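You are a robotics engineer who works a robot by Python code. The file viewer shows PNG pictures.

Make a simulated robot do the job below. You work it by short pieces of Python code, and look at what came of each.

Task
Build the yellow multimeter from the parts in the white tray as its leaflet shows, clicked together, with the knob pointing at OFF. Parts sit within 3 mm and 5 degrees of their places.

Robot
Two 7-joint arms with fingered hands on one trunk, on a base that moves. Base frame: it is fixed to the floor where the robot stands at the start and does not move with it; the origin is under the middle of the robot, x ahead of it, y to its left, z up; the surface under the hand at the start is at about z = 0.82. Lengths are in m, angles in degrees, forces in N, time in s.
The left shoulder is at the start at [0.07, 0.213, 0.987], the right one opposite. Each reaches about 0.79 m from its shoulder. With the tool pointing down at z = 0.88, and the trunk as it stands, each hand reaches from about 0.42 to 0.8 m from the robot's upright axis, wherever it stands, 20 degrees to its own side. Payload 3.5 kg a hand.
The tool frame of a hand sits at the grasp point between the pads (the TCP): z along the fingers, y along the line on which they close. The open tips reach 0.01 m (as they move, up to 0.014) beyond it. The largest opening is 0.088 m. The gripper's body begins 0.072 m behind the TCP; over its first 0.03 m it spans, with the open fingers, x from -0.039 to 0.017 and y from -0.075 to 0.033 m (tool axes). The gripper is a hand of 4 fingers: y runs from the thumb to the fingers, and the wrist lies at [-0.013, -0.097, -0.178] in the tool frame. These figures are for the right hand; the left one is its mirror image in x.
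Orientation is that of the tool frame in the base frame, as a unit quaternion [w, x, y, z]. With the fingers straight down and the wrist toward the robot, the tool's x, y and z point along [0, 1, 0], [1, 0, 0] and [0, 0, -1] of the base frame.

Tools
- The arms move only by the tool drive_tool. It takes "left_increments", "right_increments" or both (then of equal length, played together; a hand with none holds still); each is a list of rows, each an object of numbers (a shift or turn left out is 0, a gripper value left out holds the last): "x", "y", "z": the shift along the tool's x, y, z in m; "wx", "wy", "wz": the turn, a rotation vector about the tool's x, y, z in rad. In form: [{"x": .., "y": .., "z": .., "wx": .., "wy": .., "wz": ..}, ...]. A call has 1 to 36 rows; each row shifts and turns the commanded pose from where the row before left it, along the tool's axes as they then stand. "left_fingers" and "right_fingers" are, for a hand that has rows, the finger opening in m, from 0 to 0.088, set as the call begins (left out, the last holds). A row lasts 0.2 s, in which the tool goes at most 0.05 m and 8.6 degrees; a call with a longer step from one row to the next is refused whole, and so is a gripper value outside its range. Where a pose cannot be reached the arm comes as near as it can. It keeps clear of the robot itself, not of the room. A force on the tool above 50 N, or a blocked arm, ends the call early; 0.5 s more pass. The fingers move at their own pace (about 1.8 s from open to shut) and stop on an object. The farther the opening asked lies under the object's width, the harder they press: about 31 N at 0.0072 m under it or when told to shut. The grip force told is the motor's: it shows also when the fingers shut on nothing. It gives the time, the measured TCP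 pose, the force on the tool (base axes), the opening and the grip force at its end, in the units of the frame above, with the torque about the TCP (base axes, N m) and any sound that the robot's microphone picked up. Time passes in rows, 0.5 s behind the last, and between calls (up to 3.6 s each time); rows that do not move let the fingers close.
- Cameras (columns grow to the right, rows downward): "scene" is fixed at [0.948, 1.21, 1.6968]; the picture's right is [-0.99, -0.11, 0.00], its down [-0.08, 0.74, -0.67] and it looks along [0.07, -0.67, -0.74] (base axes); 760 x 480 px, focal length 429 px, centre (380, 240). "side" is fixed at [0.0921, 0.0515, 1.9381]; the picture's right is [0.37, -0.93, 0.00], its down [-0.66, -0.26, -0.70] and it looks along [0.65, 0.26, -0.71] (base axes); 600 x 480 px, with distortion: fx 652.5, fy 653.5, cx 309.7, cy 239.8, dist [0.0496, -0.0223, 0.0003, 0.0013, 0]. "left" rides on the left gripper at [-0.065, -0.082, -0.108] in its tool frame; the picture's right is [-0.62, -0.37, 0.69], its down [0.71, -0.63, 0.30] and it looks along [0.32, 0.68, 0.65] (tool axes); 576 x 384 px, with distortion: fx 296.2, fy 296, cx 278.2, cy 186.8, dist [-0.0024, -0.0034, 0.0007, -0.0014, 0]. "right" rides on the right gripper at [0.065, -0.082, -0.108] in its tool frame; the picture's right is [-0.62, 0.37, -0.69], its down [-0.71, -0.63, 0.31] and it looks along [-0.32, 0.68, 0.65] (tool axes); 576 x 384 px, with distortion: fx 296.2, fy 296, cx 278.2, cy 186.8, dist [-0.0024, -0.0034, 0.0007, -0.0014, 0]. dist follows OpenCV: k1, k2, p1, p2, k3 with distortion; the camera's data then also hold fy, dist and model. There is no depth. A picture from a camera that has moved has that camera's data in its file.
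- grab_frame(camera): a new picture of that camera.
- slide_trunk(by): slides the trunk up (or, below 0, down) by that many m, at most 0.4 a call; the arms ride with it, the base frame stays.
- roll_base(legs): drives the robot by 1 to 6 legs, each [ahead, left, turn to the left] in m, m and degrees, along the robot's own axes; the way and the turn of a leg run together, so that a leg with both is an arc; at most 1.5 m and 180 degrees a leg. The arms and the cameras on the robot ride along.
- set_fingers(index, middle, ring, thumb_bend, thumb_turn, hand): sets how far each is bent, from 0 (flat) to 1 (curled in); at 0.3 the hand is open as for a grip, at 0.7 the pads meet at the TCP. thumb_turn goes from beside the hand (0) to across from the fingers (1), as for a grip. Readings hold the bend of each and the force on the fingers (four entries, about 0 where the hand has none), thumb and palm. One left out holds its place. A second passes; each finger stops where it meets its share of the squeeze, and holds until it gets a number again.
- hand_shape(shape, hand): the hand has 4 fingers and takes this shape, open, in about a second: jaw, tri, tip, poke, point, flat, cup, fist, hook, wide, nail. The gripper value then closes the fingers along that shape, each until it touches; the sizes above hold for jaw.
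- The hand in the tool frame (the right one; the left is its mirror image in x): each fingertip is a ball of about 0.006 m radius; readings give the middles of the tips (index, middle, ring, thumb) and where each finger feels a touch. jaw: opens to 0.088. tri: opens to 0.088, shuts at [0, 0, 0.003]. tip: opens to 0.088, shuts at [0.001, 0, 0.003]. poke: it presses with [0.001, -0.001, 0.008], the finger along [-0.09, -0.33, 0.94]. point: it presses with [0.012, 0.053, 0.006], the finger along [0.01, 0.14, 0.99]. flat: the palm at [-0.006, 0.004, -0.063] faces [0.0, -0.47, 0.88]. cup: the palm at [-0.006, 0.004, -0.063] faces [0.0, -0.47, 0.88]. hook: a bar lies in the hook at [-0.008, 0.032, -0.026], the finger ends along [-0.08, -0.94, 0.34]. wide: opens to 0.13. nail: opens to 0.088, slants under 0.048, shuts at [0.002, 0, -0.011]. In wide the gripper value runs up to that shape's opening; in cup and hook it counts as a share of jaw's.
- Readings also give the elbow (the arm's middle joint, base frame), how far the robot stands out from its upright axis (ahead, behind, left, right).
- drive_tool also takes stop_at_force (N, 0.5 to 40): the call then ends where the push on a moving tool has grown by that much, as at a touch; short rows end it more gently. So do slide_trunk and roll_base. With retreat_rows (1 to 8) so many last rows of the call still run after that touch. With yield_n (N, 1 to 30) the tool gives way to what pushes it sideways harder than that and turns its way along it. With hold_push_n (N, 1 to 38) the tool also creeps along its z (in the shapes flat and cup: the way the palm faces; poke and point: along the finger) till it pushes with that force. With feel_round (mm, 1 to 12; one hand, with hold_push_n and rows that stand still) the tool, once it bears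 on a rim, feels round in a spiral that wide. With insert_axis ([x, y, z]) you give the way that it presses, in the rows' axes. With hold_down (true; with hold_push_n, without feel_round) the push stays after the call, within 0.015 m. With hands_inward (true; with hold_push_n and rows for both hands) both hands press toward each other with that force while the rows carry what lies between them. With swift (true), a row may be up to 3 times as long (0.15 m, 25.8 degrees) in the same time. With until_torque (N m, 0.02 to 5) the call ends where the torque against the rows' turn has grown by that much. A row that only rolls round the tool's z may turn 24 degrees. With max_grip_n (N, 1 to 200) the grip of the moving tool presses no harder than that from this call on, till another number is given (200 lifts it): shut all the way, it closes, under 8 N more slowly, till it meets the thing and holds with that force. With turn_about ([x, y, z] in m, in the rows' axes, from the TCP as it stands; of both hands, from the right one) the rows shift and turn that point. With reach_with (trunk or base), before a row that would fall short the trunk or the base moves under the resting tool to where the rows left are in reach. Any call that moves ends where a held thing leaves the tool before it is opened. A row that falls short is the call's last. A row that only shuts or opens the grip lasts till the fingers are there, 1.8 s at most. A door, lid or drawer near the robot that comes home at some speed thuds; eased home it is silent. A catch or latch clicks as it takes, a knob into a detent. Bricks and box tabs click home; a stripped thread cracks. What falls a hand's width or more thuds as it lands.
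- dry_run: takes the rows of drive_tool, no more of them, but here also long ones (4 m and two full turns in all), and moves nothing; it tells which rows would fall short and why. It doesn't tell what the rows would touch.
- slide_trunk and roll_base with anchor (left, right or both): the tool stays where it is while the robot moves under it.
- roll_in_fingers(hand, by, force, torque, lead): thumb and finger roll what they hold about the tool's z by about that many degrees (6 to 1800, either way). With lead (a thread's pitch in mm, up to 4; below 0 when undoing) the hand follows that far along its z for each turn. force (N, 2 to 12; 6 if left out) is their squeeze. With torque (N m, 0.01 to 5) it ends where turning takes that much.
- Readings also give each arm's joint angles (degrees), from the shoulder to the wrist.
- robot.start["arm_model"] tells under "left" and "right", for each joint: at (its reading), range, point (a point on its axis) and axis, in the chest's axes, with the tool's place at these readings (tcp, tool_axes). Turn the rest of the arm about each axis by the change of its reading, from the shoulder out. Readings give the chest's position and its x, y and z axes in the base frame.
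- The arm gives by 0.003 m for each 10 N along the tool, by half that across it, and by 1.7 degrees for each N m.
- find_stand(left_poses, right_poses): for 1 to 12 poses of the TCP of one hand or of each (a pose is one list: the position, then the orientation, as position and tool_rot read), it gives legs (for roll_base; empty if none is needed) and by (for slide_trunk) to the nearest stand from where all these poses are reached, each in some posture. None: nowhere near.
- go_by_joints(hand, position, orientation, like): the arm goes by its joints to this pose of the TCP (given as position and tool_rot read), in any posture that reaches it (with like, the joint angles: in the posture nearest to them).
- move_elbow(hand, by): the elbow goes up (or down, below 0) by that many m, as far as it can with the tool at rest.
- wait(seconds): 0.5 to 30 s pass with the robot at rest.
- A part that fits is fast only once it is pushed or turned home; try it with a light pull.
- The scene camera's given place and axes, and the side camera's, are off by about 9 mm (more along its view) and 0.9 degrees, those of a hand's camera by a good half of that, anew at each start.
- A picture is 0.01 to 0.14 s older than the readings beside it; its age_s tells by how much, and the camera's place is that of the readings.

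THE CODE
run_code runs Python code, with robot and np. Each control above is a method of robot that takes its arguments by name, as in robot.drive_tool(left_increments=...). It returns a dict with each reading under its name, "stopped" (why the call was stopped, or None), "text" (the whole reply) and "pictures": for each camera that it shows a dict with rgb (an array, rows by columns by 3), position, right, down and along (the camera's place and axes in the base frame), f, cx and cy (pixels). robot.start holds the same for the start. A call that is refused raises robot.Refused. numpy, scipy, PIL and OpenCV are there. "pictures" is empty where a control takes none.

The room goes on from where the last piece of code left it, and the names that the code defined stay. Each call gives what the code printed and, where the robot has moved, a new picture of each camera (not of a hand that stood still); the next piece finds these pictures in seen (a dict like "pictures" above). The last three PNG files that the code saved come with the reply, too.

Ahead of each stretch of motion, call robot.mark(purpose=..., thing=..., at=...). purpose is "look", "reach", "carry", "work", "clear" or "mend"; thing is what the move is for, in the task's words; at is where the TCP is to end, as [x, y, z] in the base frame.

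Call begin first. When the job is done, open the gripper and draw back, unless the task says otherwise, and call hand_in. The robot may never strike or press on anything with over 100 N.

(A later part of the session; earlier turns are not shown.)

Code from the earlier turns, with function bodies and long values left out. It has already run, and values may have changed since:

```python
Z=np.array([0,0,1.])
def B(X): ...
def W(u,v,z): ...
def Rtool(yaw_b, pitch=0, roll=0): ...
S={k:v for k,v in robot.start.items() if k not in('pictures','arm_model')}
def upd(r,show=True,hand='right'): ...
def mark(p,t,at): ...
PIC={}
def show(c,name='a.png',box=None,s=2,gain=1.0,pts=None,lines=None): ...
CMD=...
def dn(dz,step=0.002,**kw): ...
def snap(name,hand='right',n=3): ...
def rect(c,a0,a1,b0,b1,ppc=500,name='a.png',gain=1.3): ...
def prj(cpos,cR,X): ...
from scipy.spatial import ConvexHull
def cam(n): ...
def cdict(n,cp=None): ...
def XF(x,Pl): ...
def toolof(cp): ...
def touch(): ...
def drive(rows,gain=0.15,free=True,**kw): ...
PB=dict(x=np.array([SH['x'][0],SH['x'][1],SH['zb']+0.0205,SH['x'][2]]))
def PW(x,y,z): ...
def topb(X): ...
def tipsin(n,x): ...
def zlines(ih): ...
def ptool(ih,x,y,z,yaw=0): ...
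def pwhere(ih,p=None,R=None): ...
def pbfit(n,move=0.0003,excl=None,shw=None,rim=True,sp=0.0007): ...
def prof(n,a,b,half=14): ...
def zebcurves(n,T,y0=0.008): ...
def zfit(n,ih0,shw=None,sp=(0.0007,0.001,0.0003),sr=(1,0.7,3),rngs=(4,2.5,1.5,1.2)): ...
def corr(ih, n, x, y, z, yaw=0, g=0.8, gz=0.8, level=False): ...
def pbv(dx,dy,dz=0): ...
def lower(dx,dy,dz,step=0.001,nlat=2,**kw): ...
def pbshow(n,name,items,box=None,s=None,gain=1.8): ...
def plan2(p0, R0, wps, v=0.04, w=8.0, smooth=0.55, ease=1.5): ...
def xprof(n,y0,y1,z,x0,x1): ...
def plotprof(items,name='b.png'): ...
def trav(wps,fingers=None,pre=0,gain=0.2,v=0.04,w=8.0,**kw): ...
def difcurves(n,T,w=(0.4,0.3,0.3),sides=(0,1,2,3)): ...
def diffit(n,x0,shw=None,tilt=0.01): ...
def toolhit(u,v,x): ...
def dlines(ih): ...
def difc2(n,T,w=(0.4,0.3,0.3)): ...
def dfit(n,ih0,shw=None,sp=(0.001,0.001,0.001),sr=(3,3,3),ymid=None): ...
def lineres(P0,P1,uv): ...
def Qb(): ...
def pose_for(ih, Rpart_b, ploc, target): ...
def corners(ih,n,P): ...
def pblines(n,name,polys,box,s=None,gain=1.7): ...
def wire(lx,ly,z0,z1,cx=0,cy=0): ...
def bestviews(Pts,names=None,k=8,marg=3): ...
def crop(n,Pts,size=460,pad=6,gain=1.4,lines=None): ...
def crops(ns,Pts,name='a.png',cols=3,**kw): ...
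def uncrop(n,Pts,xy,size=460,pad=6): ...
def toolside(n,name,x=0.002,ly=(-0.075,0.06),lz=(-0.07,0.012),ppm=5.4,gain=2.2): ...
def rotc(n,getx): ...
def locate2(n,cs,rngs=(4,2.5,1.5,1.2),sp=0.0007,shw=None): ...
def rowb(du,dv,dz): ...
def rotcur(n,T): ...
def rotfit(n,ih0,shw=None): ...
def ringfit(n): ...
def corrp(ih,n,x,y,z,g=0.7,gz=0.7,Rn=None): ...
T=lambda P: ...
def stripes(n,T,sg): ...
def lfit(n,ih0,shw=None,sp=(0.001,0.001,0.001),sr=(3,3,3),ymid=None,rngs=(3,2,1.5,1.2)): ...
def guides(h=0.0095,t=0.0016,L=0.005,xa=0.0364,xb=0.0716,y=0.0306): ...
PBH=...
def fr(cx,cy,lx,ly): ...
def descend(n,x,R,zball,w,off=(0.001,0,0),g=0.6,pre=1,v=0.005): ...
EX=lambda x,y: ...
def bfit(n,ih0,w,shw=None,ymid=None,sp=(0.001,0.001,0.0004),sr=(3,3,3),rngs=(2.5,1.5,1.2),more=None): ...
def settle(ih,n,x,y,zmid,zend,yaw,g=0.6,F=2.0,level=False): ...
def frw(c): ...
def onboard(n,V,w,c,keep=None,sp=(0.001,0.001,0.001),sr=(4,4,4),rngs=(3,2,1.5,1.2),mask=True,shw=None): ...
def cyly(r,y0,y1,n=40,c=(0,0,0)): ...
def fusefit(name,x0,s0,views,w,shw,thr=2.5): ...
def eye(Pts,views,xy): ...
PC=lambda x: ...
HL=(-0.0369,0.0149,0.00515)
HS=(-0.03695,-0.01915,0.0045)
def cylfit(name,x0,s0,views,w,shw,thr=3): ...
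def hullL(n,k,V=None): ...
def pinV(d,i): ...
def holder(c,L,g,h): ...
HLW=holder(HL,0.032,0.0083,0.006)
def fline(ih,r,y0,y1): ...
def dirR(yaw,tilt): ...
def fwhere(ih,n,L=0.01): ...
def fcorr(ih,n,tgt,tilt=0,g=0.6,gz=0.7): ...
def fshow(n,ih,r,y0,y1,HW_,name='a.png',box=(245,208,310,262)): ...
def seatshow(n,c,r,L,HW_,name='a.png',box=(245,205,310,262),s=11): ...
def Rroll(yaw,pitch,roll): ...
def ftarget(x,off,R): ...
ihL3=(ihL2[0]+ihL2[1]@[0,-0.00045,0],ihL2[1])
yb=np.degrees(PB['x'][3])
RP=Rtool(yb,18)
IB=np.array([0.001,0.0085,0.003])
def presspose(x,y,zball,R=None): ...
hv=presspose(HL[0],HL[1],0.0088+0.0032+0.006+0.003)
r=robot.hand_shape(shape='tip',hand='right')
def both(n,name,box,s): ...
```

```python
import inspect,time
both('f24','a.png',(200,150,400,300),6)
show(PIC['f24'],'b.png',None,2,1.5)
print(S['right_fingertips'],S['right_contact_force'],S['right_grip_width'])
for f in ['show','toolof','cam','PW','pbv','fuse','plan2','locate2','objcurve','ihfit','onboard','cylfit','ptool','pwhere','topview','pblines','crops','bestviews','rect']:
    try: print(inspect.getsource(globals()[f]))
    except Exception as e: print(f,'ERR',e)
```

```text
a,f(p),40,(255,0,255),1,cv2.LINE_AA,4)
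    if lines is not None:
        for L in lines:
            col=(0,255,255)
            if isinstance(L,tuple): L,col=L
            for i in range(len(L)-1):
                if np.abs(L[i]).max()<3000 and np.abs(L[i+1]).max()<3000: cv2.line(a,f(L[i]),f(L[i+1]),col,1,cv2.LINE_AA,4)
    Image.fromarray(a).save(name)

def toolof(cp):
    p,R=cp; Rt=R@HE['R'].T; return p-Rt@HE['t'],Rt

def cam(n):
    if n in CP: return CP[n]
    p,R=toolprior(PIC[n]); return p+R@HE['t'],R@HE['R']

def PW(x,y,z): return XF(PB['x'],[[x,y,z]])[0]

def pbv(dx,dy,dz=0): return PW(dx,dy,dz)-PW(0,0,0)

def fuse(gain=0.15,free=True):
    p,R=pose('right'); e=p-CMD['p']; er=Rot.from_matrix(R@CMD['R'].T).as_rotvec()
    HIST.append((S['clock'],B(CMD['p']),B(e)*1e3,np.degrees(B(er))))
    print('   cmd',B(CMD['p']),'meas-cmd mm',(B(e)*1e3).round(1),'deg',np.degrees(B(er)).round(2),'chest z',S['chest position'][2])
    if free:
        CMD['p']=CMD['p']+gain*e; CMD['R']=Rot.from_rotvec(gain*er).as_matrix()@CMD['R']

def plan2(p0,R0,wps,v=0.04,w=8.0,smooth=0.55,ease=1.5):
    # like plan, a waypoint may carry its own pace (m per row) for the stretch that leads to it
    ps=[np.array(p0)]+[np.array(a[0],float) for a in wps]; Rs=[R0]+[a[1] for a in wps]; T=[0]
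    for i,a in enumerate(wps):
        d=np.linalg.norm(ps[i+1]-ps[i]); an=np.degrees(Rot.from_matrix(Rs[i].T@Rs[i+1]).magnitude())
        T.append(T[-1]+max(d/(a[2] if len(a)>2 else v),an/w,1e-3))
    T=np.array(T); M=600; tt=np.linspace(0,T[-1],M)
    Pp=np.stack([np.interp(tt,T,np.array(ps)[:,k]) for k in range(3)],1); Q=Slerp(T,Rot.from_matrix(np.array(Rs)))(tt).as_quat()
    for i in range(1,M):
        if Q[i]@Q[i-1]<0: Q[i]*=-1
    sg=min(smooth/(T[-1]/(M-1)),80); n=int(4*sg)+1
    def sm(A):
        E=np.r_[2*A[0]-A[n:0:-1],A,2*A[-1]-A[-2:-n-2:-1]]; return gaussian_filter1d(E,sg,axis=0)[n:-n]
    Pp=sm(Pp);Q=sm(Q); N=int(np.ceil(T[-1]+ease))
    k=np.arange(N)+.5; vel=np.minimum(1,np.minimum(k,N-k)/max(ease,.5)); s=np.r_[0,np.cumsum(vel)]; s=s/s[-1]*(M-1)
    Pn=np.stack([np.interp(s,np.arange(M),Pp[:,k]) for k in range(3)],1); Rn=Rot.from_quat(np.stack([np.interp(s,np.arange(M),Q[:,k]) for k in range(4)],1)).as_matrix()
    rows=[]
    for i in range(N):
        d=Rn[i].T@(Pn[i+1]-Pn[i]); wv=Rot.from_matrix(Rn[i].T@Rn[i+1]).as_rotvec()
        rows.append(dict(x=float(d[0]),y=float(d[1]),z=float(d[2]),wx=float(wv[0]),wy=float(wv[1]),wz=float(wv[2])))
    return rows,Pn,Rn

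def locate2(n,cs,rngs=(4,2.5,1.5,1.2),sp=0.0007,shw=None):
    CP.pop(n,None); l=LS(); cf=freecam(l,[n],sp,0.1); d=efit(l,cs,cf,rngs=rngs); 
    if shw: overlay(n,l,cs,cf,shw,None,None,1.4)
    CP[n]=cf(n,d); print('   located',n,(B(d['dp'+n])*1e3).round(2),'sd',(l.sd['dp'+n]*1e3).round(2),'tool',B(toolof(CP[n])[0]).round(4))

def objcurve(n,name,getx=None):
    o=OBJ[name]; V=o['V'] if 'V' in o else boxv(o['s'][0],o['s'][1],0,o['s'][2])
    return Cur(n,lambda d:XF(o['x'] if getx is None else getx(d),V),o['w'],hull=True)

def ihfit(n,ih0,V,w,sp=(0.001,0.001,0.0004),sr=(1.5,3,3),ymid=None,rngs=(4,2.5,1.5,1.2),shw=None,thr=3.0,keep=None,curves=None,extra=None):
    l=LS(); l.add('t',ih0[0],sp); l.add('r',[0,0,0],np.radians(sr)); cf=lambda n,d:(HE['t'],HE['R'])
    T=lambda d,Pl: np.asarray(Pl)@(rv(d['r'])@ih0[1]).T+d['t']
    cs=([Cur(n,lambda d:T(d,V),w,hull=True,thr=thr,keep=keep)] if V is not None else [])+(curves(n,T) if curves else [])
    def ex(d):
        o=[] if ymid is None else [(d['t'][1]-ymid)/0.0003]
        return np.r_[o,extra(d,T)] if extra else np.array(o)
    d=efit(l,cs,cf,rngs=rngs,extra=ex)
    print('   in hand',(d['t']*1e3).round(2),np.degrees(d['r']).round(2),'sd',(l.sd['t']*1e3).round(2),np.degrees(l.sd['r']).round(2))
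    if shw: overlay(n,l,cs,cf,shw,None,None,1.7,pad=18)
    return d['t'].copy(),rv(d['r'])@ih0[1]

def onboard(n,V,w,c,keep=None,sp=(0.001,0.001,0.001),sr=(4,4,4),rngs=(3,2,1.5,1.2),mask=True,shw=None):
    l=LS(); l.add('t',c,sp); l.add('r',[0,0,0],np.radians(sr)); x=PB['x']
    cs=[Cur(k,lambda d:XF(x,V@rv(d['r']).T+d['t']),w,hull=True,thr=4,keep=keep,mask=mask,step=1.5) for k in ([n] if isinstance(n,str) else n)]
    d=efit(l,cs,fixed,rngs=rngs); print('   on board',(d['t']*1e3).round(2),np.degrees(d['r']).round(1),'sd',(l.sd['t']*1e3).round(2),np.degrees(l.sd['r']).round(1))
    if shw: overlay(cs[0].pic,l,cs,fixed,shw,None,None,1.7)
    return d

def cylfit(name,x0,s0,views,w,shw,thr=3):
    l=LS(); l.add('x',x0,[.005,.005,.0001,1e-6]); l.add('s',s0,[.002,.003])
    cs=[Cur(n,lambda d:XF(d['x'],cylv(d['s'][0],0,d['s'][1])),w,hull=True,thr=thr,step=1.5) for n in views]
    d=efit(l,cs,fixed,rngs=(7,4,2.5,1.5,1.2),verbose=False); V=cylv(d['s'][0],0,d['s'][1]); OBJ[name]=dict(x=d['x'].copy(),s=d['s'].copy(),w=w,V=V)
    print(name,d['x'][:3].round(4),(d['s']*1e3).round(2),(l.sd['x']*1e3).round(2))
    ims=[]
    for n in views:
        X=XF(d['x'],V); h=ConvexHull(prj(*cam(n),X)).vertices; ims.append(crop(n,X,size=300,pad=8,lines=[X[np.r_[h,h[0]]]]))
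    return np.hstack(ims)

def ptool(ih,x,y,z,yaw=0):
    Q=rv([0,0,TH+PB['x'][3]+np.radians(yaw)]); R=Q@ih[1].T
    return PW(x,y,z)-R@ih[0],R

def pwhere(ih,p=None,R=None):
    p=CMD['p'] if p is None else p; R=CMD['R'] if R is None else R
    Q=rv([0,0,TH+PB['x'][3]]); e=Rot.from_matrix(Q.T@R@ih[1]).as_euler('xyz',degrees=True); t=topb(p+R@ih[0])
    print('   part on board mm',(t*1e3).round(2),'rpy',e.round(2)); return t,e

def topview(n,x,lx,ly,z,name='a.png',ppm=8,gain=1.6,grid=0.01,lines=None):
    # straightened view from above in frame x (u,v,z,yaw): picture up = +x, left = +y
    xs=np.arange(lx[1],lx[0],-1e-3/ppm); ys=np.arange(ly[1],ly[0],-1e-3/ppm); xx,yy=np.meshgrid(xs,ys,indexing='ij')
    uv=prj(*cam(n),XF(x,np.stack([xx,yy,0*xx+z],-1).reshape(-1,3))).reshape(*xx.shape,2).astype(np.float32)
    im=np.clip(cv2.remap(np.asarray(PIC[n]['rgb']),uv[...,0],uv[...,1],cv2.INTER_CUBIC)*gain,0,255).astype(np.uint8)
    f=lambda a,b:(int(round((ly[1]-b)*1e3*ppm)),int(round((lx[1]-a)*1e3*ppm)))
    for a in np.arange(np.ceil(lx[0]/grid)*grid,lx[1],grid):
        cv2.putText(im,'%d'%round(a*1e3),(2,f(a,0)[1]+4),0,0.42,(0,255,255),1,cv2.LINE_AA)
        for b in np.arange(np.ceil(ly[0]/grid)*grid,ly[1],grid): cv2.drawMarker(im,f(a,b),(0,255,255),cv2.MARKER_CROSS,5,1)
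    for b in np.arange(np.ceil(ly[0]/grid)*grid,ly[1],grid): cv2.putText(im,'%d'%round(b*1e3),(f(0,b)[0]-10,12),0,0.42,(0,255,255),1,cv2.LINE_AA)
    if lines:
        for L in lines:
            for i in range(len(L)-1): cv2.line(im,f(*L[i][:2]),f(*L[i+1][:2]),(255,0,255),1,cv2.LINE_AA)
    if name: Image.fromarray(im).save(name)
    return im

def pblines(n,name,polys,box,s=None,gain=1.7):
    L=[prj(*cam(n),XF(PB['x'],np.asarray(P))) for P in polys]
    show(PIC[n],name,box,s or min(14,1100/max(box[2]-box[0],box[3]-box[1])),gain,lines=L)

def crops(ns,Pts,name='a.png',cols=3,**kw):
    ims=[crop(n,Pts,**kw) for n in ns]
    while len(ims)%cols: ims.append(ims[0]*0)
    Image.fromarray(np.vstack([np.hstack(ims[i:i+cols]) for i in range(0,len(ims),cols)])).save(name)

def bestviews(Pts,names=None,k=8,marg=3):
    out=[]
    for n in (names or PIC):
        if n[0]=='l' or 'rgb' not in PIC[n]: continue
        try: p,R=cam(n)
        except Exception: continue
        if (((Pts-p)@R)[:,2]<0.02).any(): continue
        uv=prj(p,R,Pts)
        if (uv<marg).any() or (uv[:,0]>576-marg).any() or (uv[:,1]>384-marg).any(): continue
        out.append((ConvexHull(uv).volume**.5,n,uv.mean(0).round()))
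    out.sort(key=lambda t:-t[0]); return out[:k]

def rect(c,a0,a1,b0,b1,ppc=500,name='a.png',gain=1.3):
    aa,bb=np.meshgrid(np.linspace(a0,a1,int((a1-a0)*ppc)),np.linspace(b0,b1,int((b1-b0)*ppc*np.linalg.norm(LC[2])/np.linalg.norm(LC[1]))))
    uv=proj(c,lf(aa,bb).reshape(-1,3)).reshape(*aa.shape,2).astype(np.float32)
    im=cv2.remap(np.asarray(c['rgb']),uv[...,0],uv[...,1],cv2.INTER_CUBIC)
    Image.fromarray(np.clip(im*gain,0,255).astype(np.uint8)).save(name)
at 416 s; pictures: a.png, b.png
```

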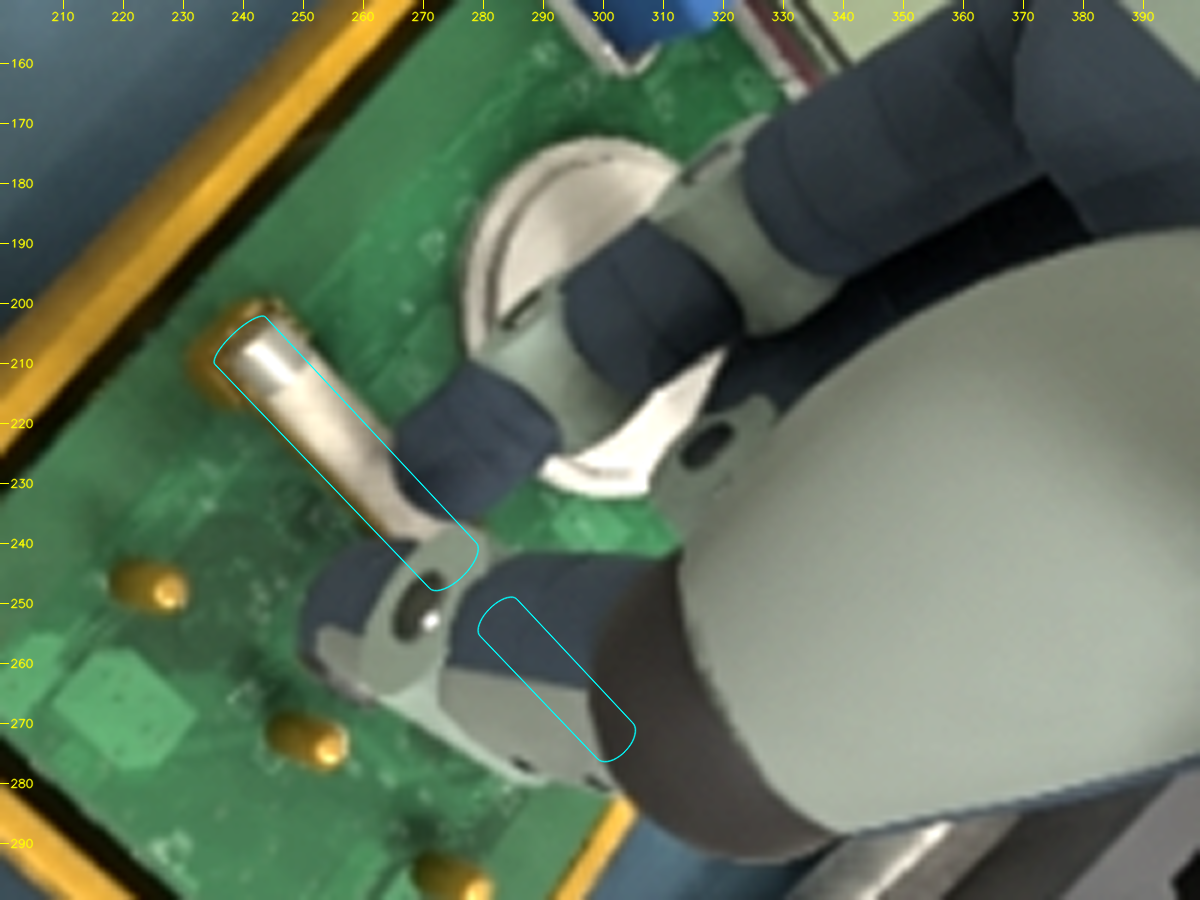

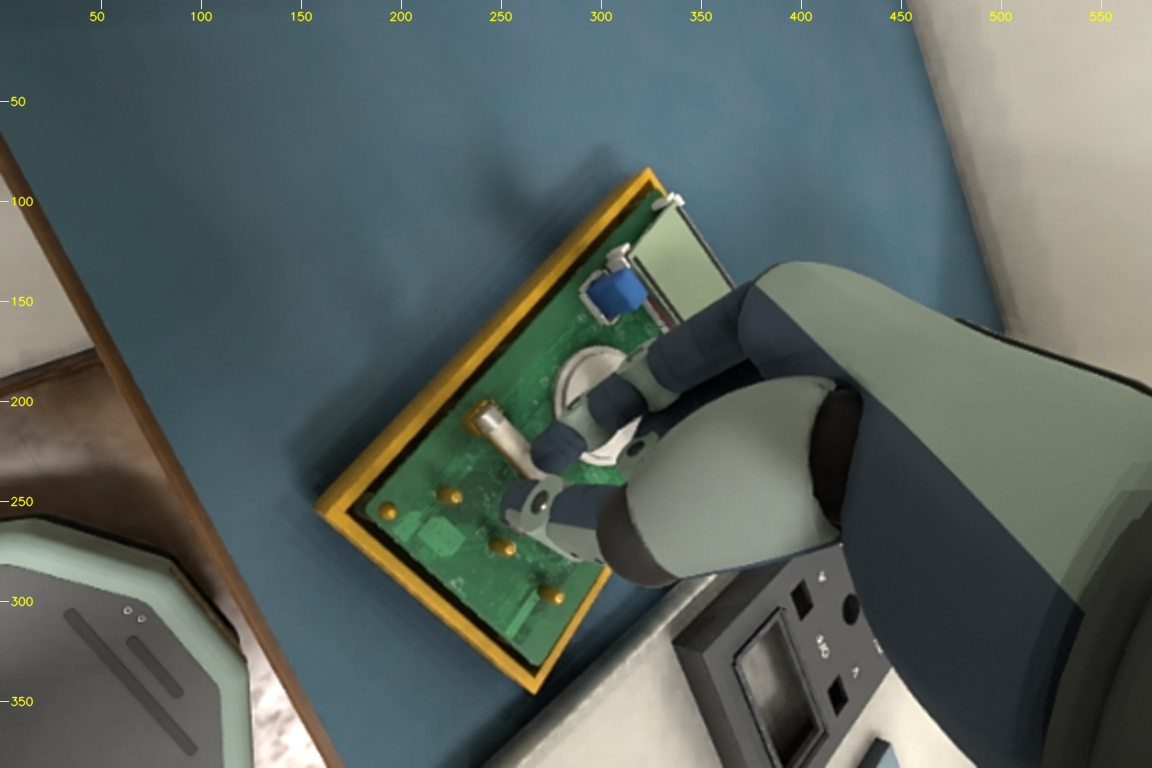

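```python
mark('work','long fuse',presspose(-0.0369,0.0149,0.0143))
r=lower(-0.0013,0.0012,0.013,step=0.001,nlat=2,stop_at_force=20,max_grip_n=30)
print(S['right_fingertips'],touch(),S['right_finger forces'])
snap('h1'); pbfit('h1',excl=EX)
def balls(n):
    p,R=toolof(cam(n)); return np.array([topb(p+R@np.array(t)) for t in S['right_fingertips']])*1e3
print(balls('h1').round(1))
both('h1','a.png',(200,150,400,300),6)
```

```text
t 418.6 stop None | right B [0.4954 1.4726 0.8602] yaw 20.8 F [-4.2, -1.0, 10.4] w 0.0039 gf 0.1
    right joints allow a turn about the tool's z of: [10.0, -110.0] | heard: snap
   cmd [0.4958 1.4726 0.857 ] meas-cmd mm [-0.5  0.   3.2] deg [ 0.12  0.09 -0.17] chest z 1.2526
[[0.0009, 0.0048, 0.0028], [-0.0073, -0.0025, -0.0398], [-0.0204, -0.0063, -0.047], [-0.0002, -0.0089, 0.0027]] ['right_touch: [[0.0036, 0.0097, 0.0072], -, -, -]'] [11.0, 0.0, 0.0, 0.0, 0.0, 0.0]
   board [0.5434 1.4748 0.8436 0.3521] moved [-0.01  0.05 -0.   -0.16] n 21 med 0.16 cam [ 0.07 -0.24  0.54] sd [0.28 0.3  0.2 ]
[[-41.   14.7  12.9]
 [-34.6   6.6  55.7]
 [-35.8  -6.5  63.7]
 [-54.   13.4  17.3]]
at 419 s; pictures: scene, right, side, a.png
```

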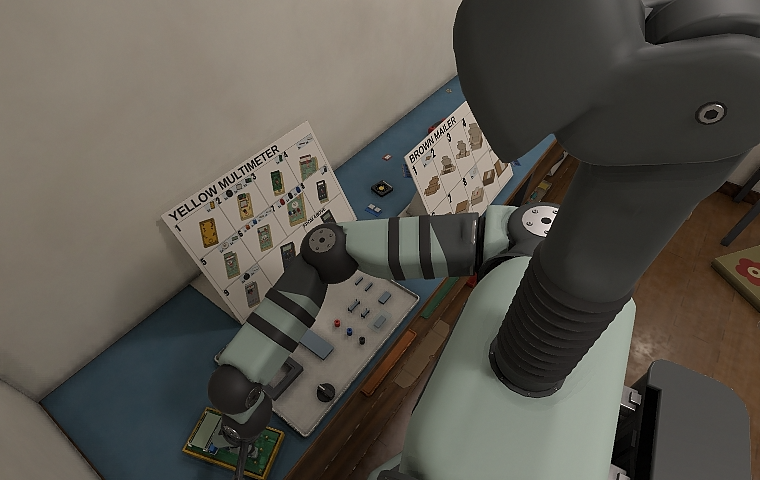

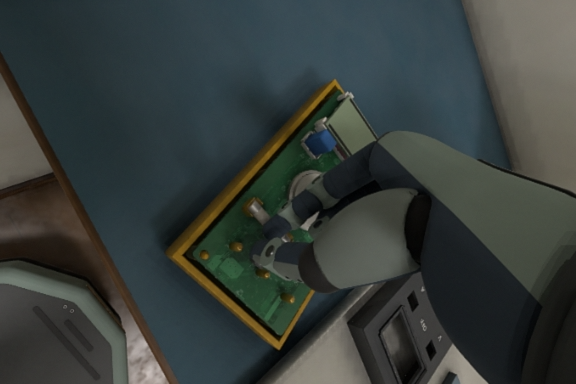

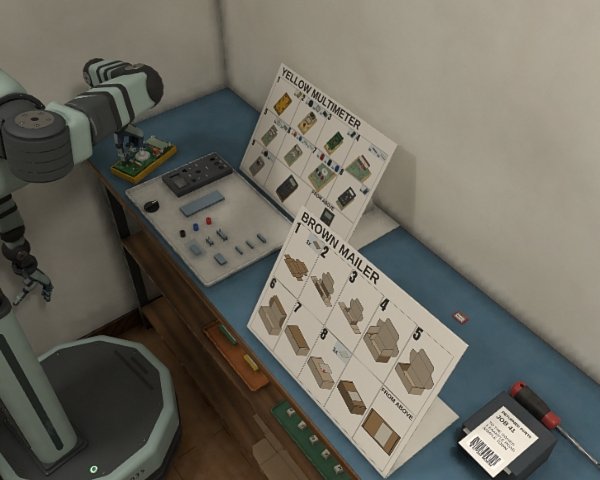

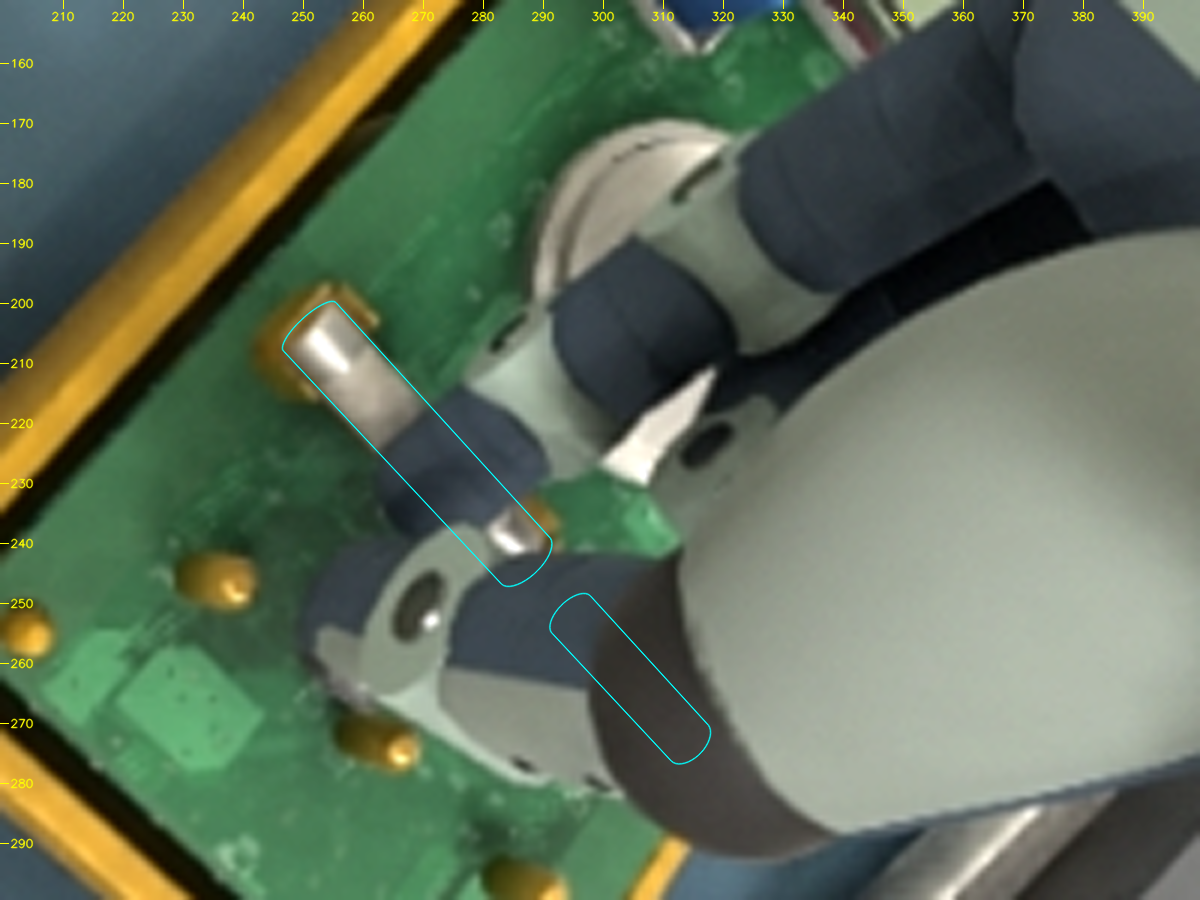

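```python
IB=np.array([0.001,0.0062,0.003])
ph=presspose(-0.0365,-0.0168,0.0185)
mark('reach','short fuse',ph)
p0=CMD['p'].copy(); up=p0.copy(); up[2]=ph[2]+0.003
print(B(p0),B(ph))
r=trav([(up,RP,0.007),(ph+Z*0.003,RP,0.02),(ph,RP,0.004)],fingers=0.0,max_grip_n=12)
print(S['right_fingertips'],touch(),S['right_finger forces'])
snap('h2'); pbfit('h2',excl=EX)
print(balls('h2').round(1))
both('h2','a.png',(180,130,380,280),6)
```

```text
[0.4958 1.4726 0.857 ] [0.5106 1.4437 0.8668]
t 420.3 stop None | right B [0.5103 1.444  0.8671] yaw 21.0 F [0.6, 0.2, 0.6] w 0.0 gf 11.9
    right joints allow a turn about the tool's z of: [20.0, -120.0]
   cmd [0.5106 1.4437 0.8668] meas-cmd mm [-0.4  0.3  0.3] deg [-0.14  0.08 -0.01] chest z 1.2534
[[0.0033, 0.002, 0.0026], [-0.0071, -0.0027, -0.0481], [-0.021, -0.0054, -0.0538], [-0.0019, -0.003, 0.0017]] [] [0.0, 0.0, 0.1, 0.1, 0.1, 0.1]
   board [0.5432 1.4749 0.8436 0.3542] moved [-0.13  0.11 -0.    0.12] n 51 med 0.21 cam [ 0.75 -0.47  1.03] sd [0.28 0.29 0.16]
[[-38.7 -15.4  20.8]
 [-27.3 -25.5  70.5]
 [-28.  -39.4  76.9]
 [-43.1 -20.6  23.3]]
at 420 s; pictures: scene, right, side, a.png
```

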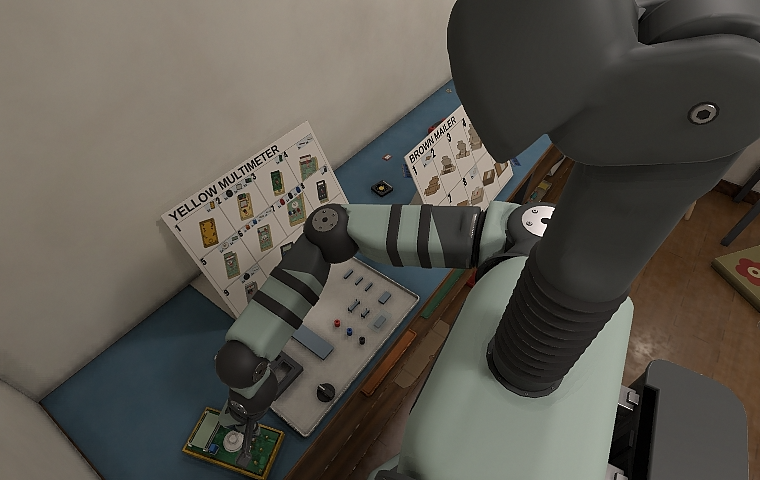

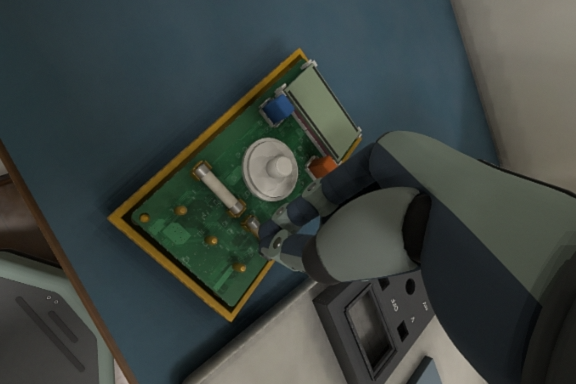

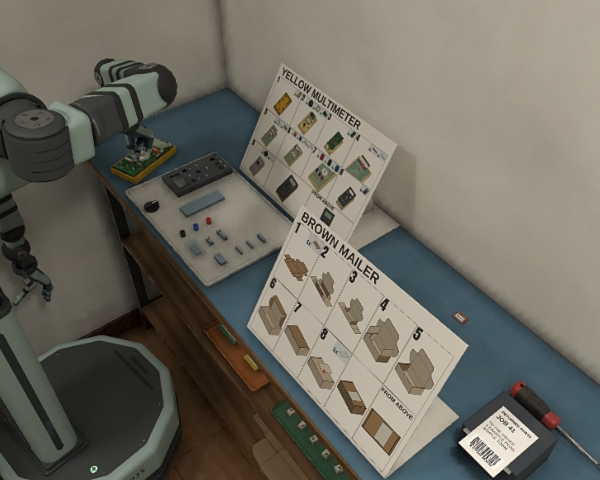

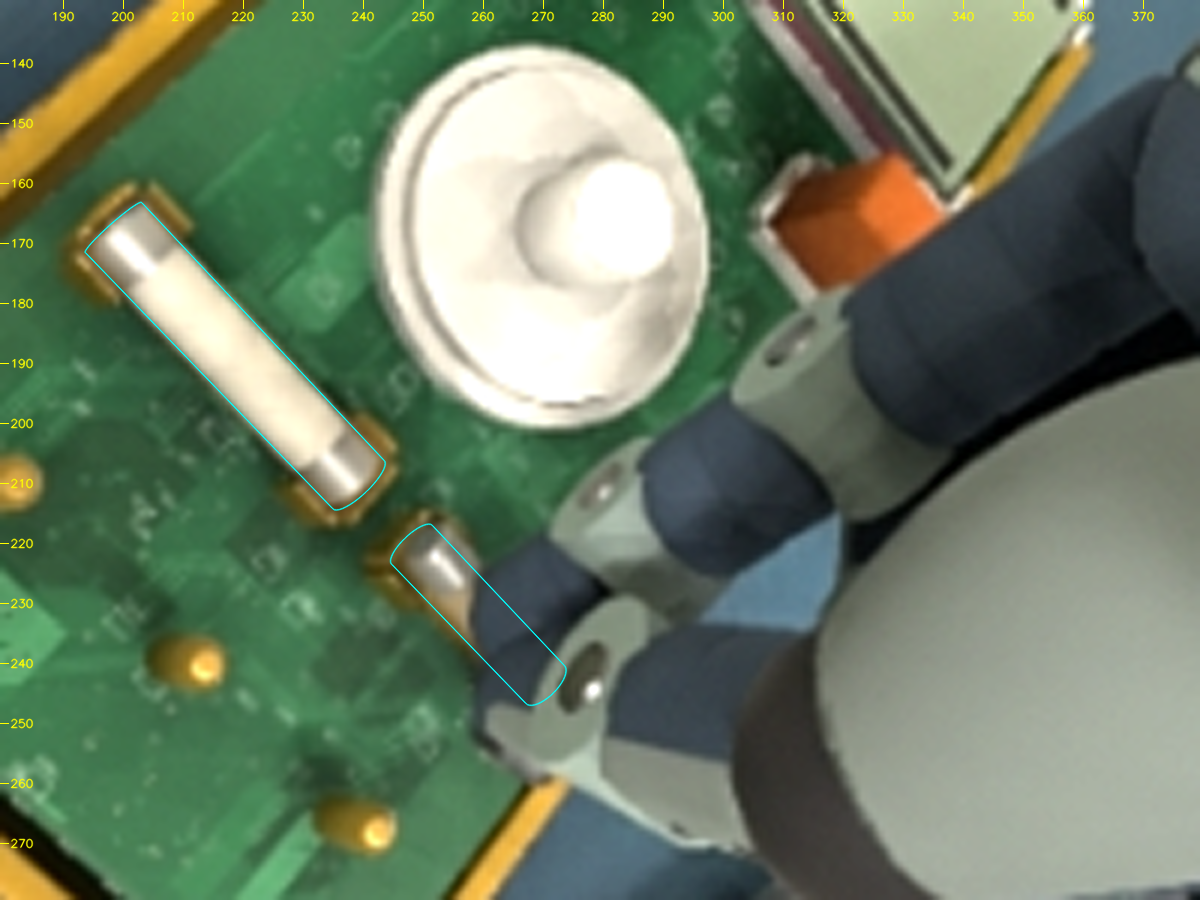

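```python
seatshow('h2',HS,0.0026,0.01,None,'a.png',box=(235,205,285,255),s=14)
x_=PB['x'].copy(); PB['x']=PBH.get('f23',x_) if 'f23' in PBH else x_
uv=prj(*cam('f23'),XF(PB['x'],[HS]))[0]
seatshow('f23',HS,0.0026,0.01,None,'b.png',box=(int(uv[0])-25,int(uv[1])-25,int(uv[0])+25,int(uv[1])+25),s=14); PB['x']=x_
```

```text
at 420 s; pictures: a.png, b.png
```

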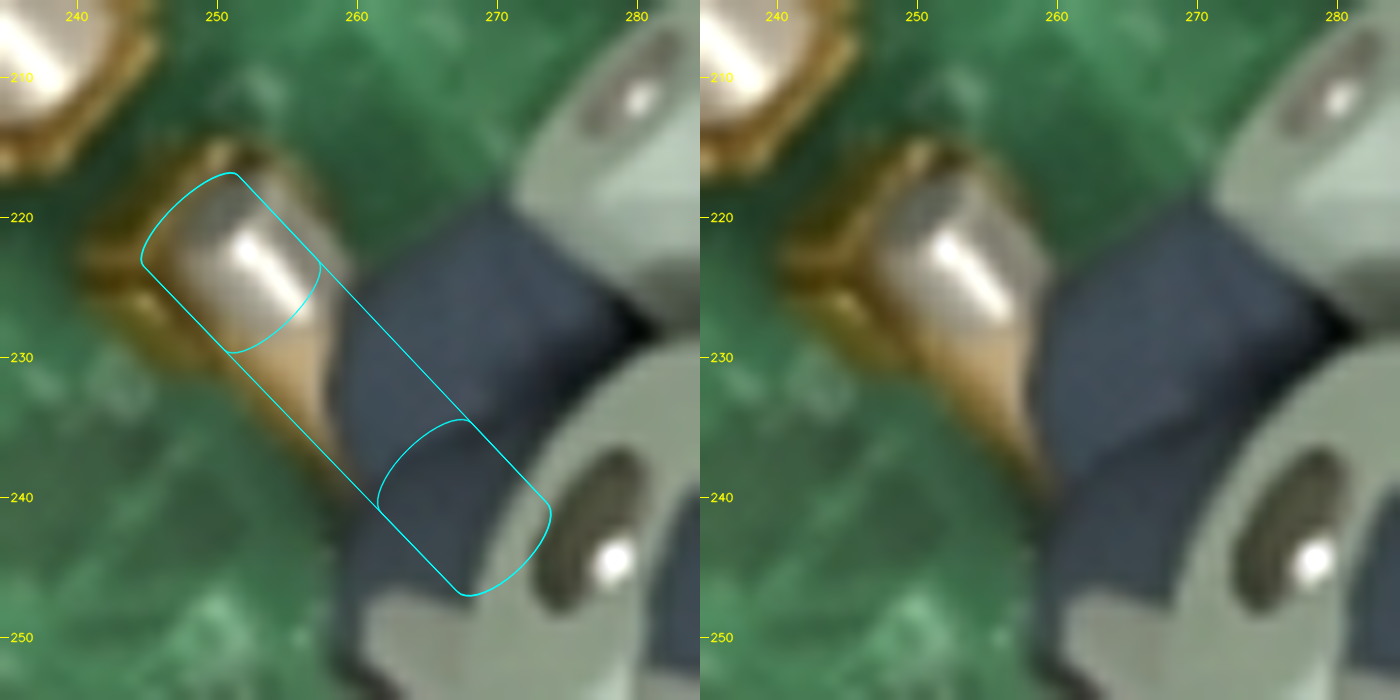

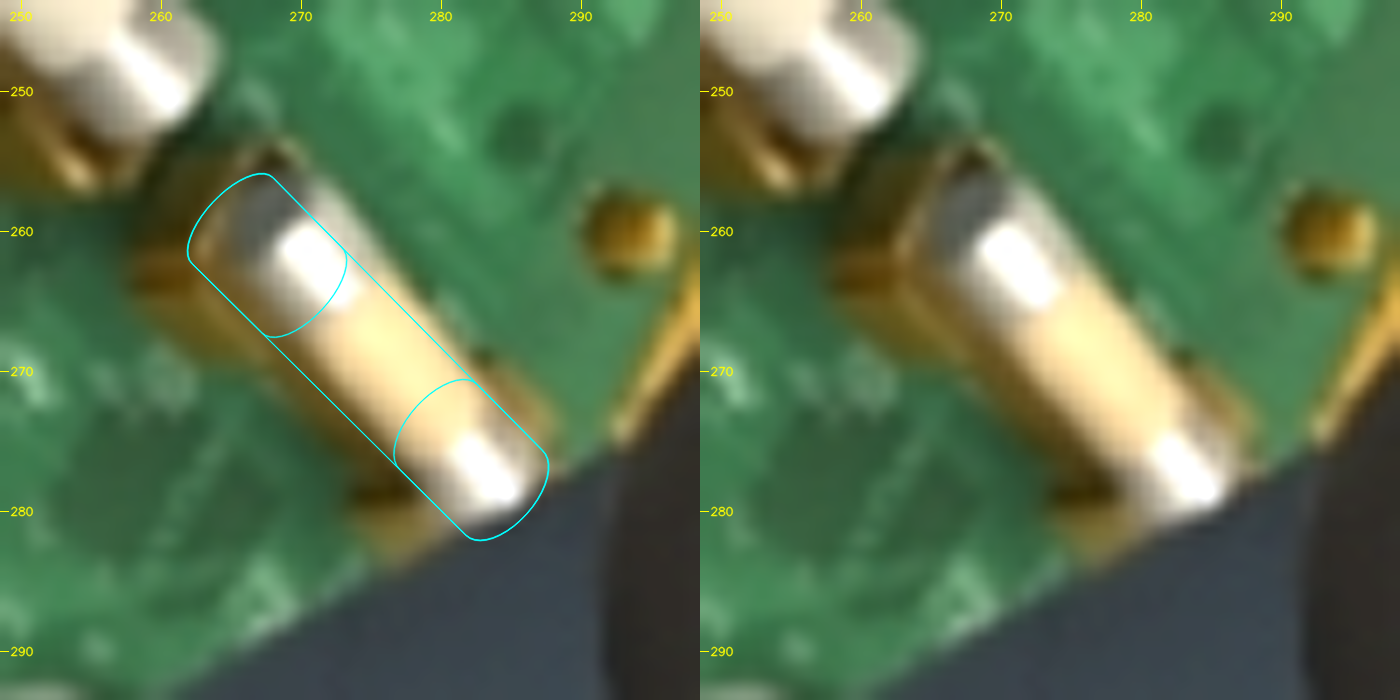

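```python
def lrows(steps):
    rows=[]
    for dx,dy,dz in steps:
        d=CMD['R'].T@(pbv(dx*1e-3,dy*1e-3)+Z*dz*1e-3); rows.append(dict(x=float(d[0]),y=float(d[1]),z=float(d[2])))
    return rows
mark('work','short fuse',CMD['p']+pbv(0.0024,-0.002)-Z*0.009)
r=drive(lrows([(1.2,-0.2,-2),(1.2,-0.2,-2),(0,0,-1)]+[(0,-0.22,-1)]*7),free=False,stop_at_force=16)
print(S['right_fingertips'],touch(),S['right_finger forces'])
snap('h3'); pbfit('h3',excl=EX)
print(balls('h3').round(1))
both('h3','a.png',(180,130,380,280),6)
```

```text
t 422.7 stop None | right B [0.5126 1.4418 0.8567] yaw 20.9 F [-2.7, -0.3, 8.8] w 0.0 gf 11.5
    right joints allow a turn about the tool's z of: [20.0, -120.0]
   cmd [0.5135 1.4428 0.8549] meas-cmd mm [-0.8 -1.   1.8] deg [ 0.02  0.12 -0.1 ] chest z 1.2542
[[0.0016, -0.0028, 0.0], [-0.0078, -0.0036, -0.0399], [-0.0204, -0.0061, -0.0469], [-0.0036, -0.0082, 0.0038]] ['right_touch: [[0.003, 0.0, 0.0041], -, -, -]'] [14.1, 0.1, 0.0, 0.0, 0.1, 0.0]
   board [0.5432 1.4749 0.8436 0.3528] moved [-0.01  0.03 -0.   -0.08] n 52 med 0.20 cam [ 0.15 -0.05  1.07] sd [0.28 0.29 0.15]
[[-41.7 -18.3  15. ]
 [-29.9 -27.5  53.2]
 [-29.9 -40.1  60.6]
 [-47.9 -23.6  13.1]]
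at 424 s; pictures: scene, right, side, a.png
```

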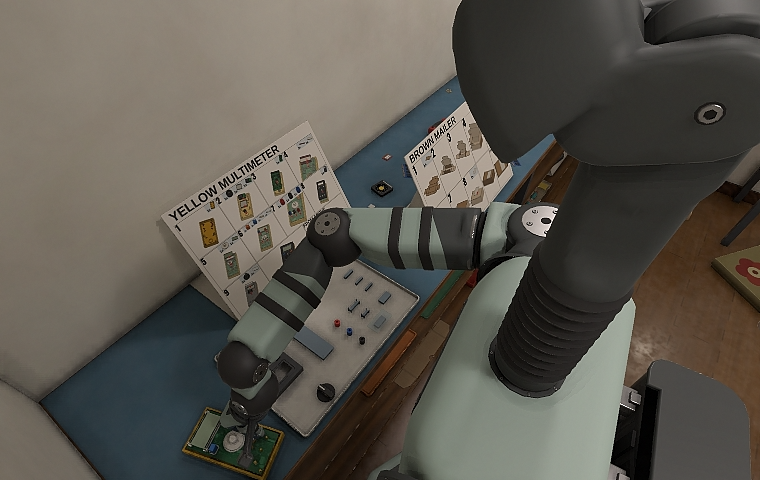

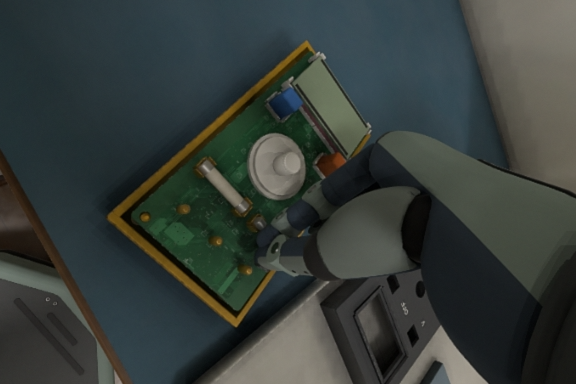

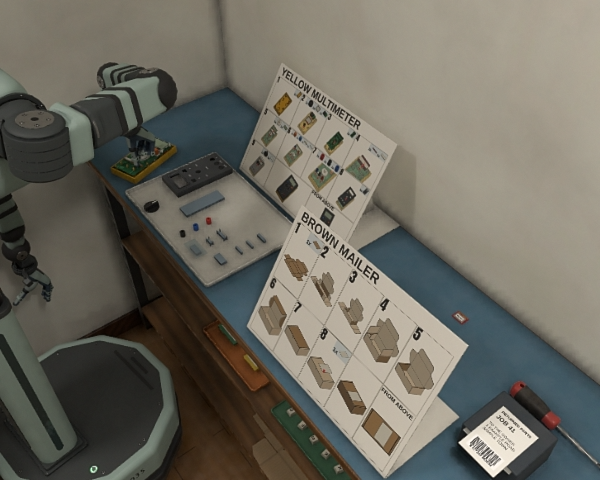

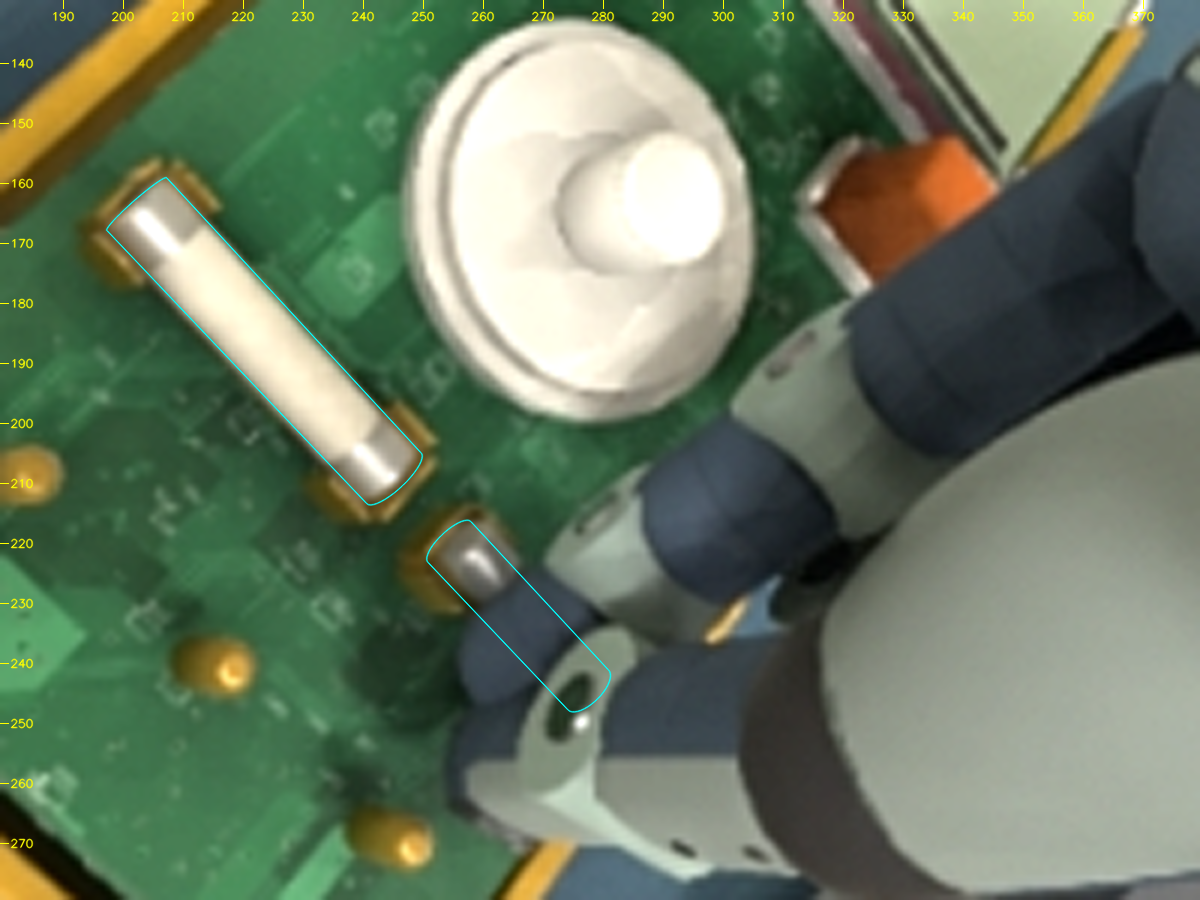

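```python
seatshow('h3',HS,0.0026,0.01,None,'a.png',box=(240,205,290,255),s=14)
print(S['text'])
```

```text
clock: 422.7
left_position: [0.9208, 1.2485, 0.4611]
left_tool_rot: [-0.259, 0.785, 0.545, -0.138]
left_contact_force: [-0.4, -0.1, 0.3]
left_wrist_torque: [-0.01, -0.02, -0.02]
left_grip_width: 0.0878
left_gripper_force: 0.1
left_shape: jaw
left_bend: [0.3, 0.3, 0.3, 0.3, 0.97]
left_finger forces: [0.0, 0.0, 0.0, 0.1, 0.1, 0.0]
left_fingertips: [[-0.0049, 0.0497, 0.0019], [0.0092, 0.05, 0.0035], [0.0231, 0.0502, 0.0002], [-0.0001, -0.0494, 0.0011]]
left_joint angles: [6.4, 3.8, -2.2, 11.8, -0.1, 8.4, 2.6]
left_elbow: [0.9267, 1.2229, 0.9576]
right_position: [1.1803, 0.9739, 0.8567]
right_tool_rot: [-0.121, 0.757, 0.635, -0.101]
right_contact_force: [-2.7, -0.3, 8.8]
right_wrist_torque: [0.07, -0.03, 0.01]
right_grip_width: 0.0
right_gripper_force: 11.5
right_shape: tip
right_bend: [0.72, 0.93, 0.95, 0.7, 1.0]
right_finger forces: [14.1, 0.1, 0.0, 0.0, 0.1, 0.0]
right_fingertips: [[0.0016, -0.0028, 0.0], [-0.0078, -0.0036, -0.0399], [-0.0204, -0.0061, -0.0469], [-0.0036, -0.0082, 0.0038]]
right_touch: [[0.003, 0.0, 0.0041], -, -, -]
right_joint angles: [80.7, -9.6, 72.0, 79.0, 67.4, 24.4, -14.5]
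right_elbow: [1.041, 0.7744, 1.1971]
right joints allow a turn about the tool's z of: [20.0, -120.0]
trunk travel left (down, up): [-0.817, 0.023]
robot x, y, heading: [0.77, 1.0336, -22.7]
stands out: [0.461, 0.265, 0.296, 0.273]
chest position: [0.7706, 1.035, 1.2542]
chest axes: [[0.9242, -0.3819, -0.0005], [0.3819, 0.9242, -0.0005], [0.0006, 0.0003, 1.0]]
at 424 s; pictures: a.png
```

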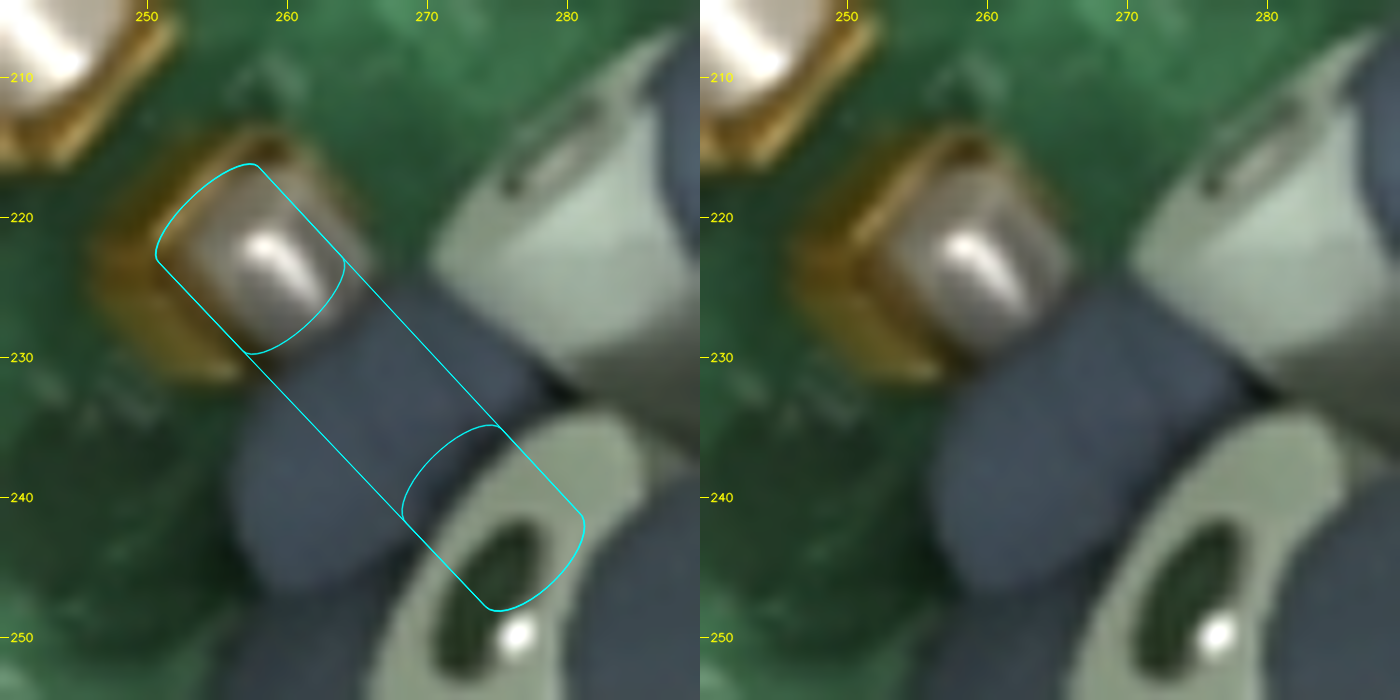

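```python
IB=np.array([0.001,0.0085,0.003])
RP2=Rtool(np.degrees(PB['x'][3]),26)
e=np.array(W(0.0000,-0.0005,0.0011))-np.array(W(0,0,0))
ph=presspose(-0.0353,-0.0155,0.0185,RP2)-e
mark('work','short fuse',ph-Z*0.008)
up=CMD['p']+Z*0.009
r=trav([(up,RP,0.005),(ph,RP2,0.004)],fingers=0.005,max_grip_n=30,w=4)
snap('h4'); pbfit('h4',excl=EX); print(balls('h4').round(1),S['right_fingertips'],touch())
seatshow('h4',HS,0.0026,0.01,None,'a.png',box=(235,200,305,270),s=10)
```

```text
t 427.1 stop None | right B [0.5098 1.4446 0.8655] yaw 19.9 F [2.7, -0.9, 2.0] w 0.0048 gf 0.0
    right joints allow a turn about the tool's z of: [20.0, -110.0]
   cmd [0.5099 1.4455 0.8674] meas-cmd mm [-0.1 -0.9 -1.9] deg [-0.01 -0.07 -0.3 ] chest z 1.2532
   board [0.5434 1.475  0.8436 0.3552] moved [ 0.13  0.08 -0.    0.14] n 54 med 0.24 cam [-0.62 -0.32  1.18] sd [0.28 0.29 0.15]
[[-33.9 -17.7  15.1]
 [-27.2 -24.7  60.5]
 [-26.5 -37.3  67.9]
 [-50.  -17.3  25.3]] [[-0.0007, 0.0102, 0.0039], [-0.0078, -0.0036, -0.0399], [-0.0204, -0.0061, -0.0469], [-0.0004, -0.0088, 0.0017]] ['right_touch: [[0.0023, 0.0119, 0.0114], -, -, -]']
at 427 s; pictures: scene, right, side, a.png
```

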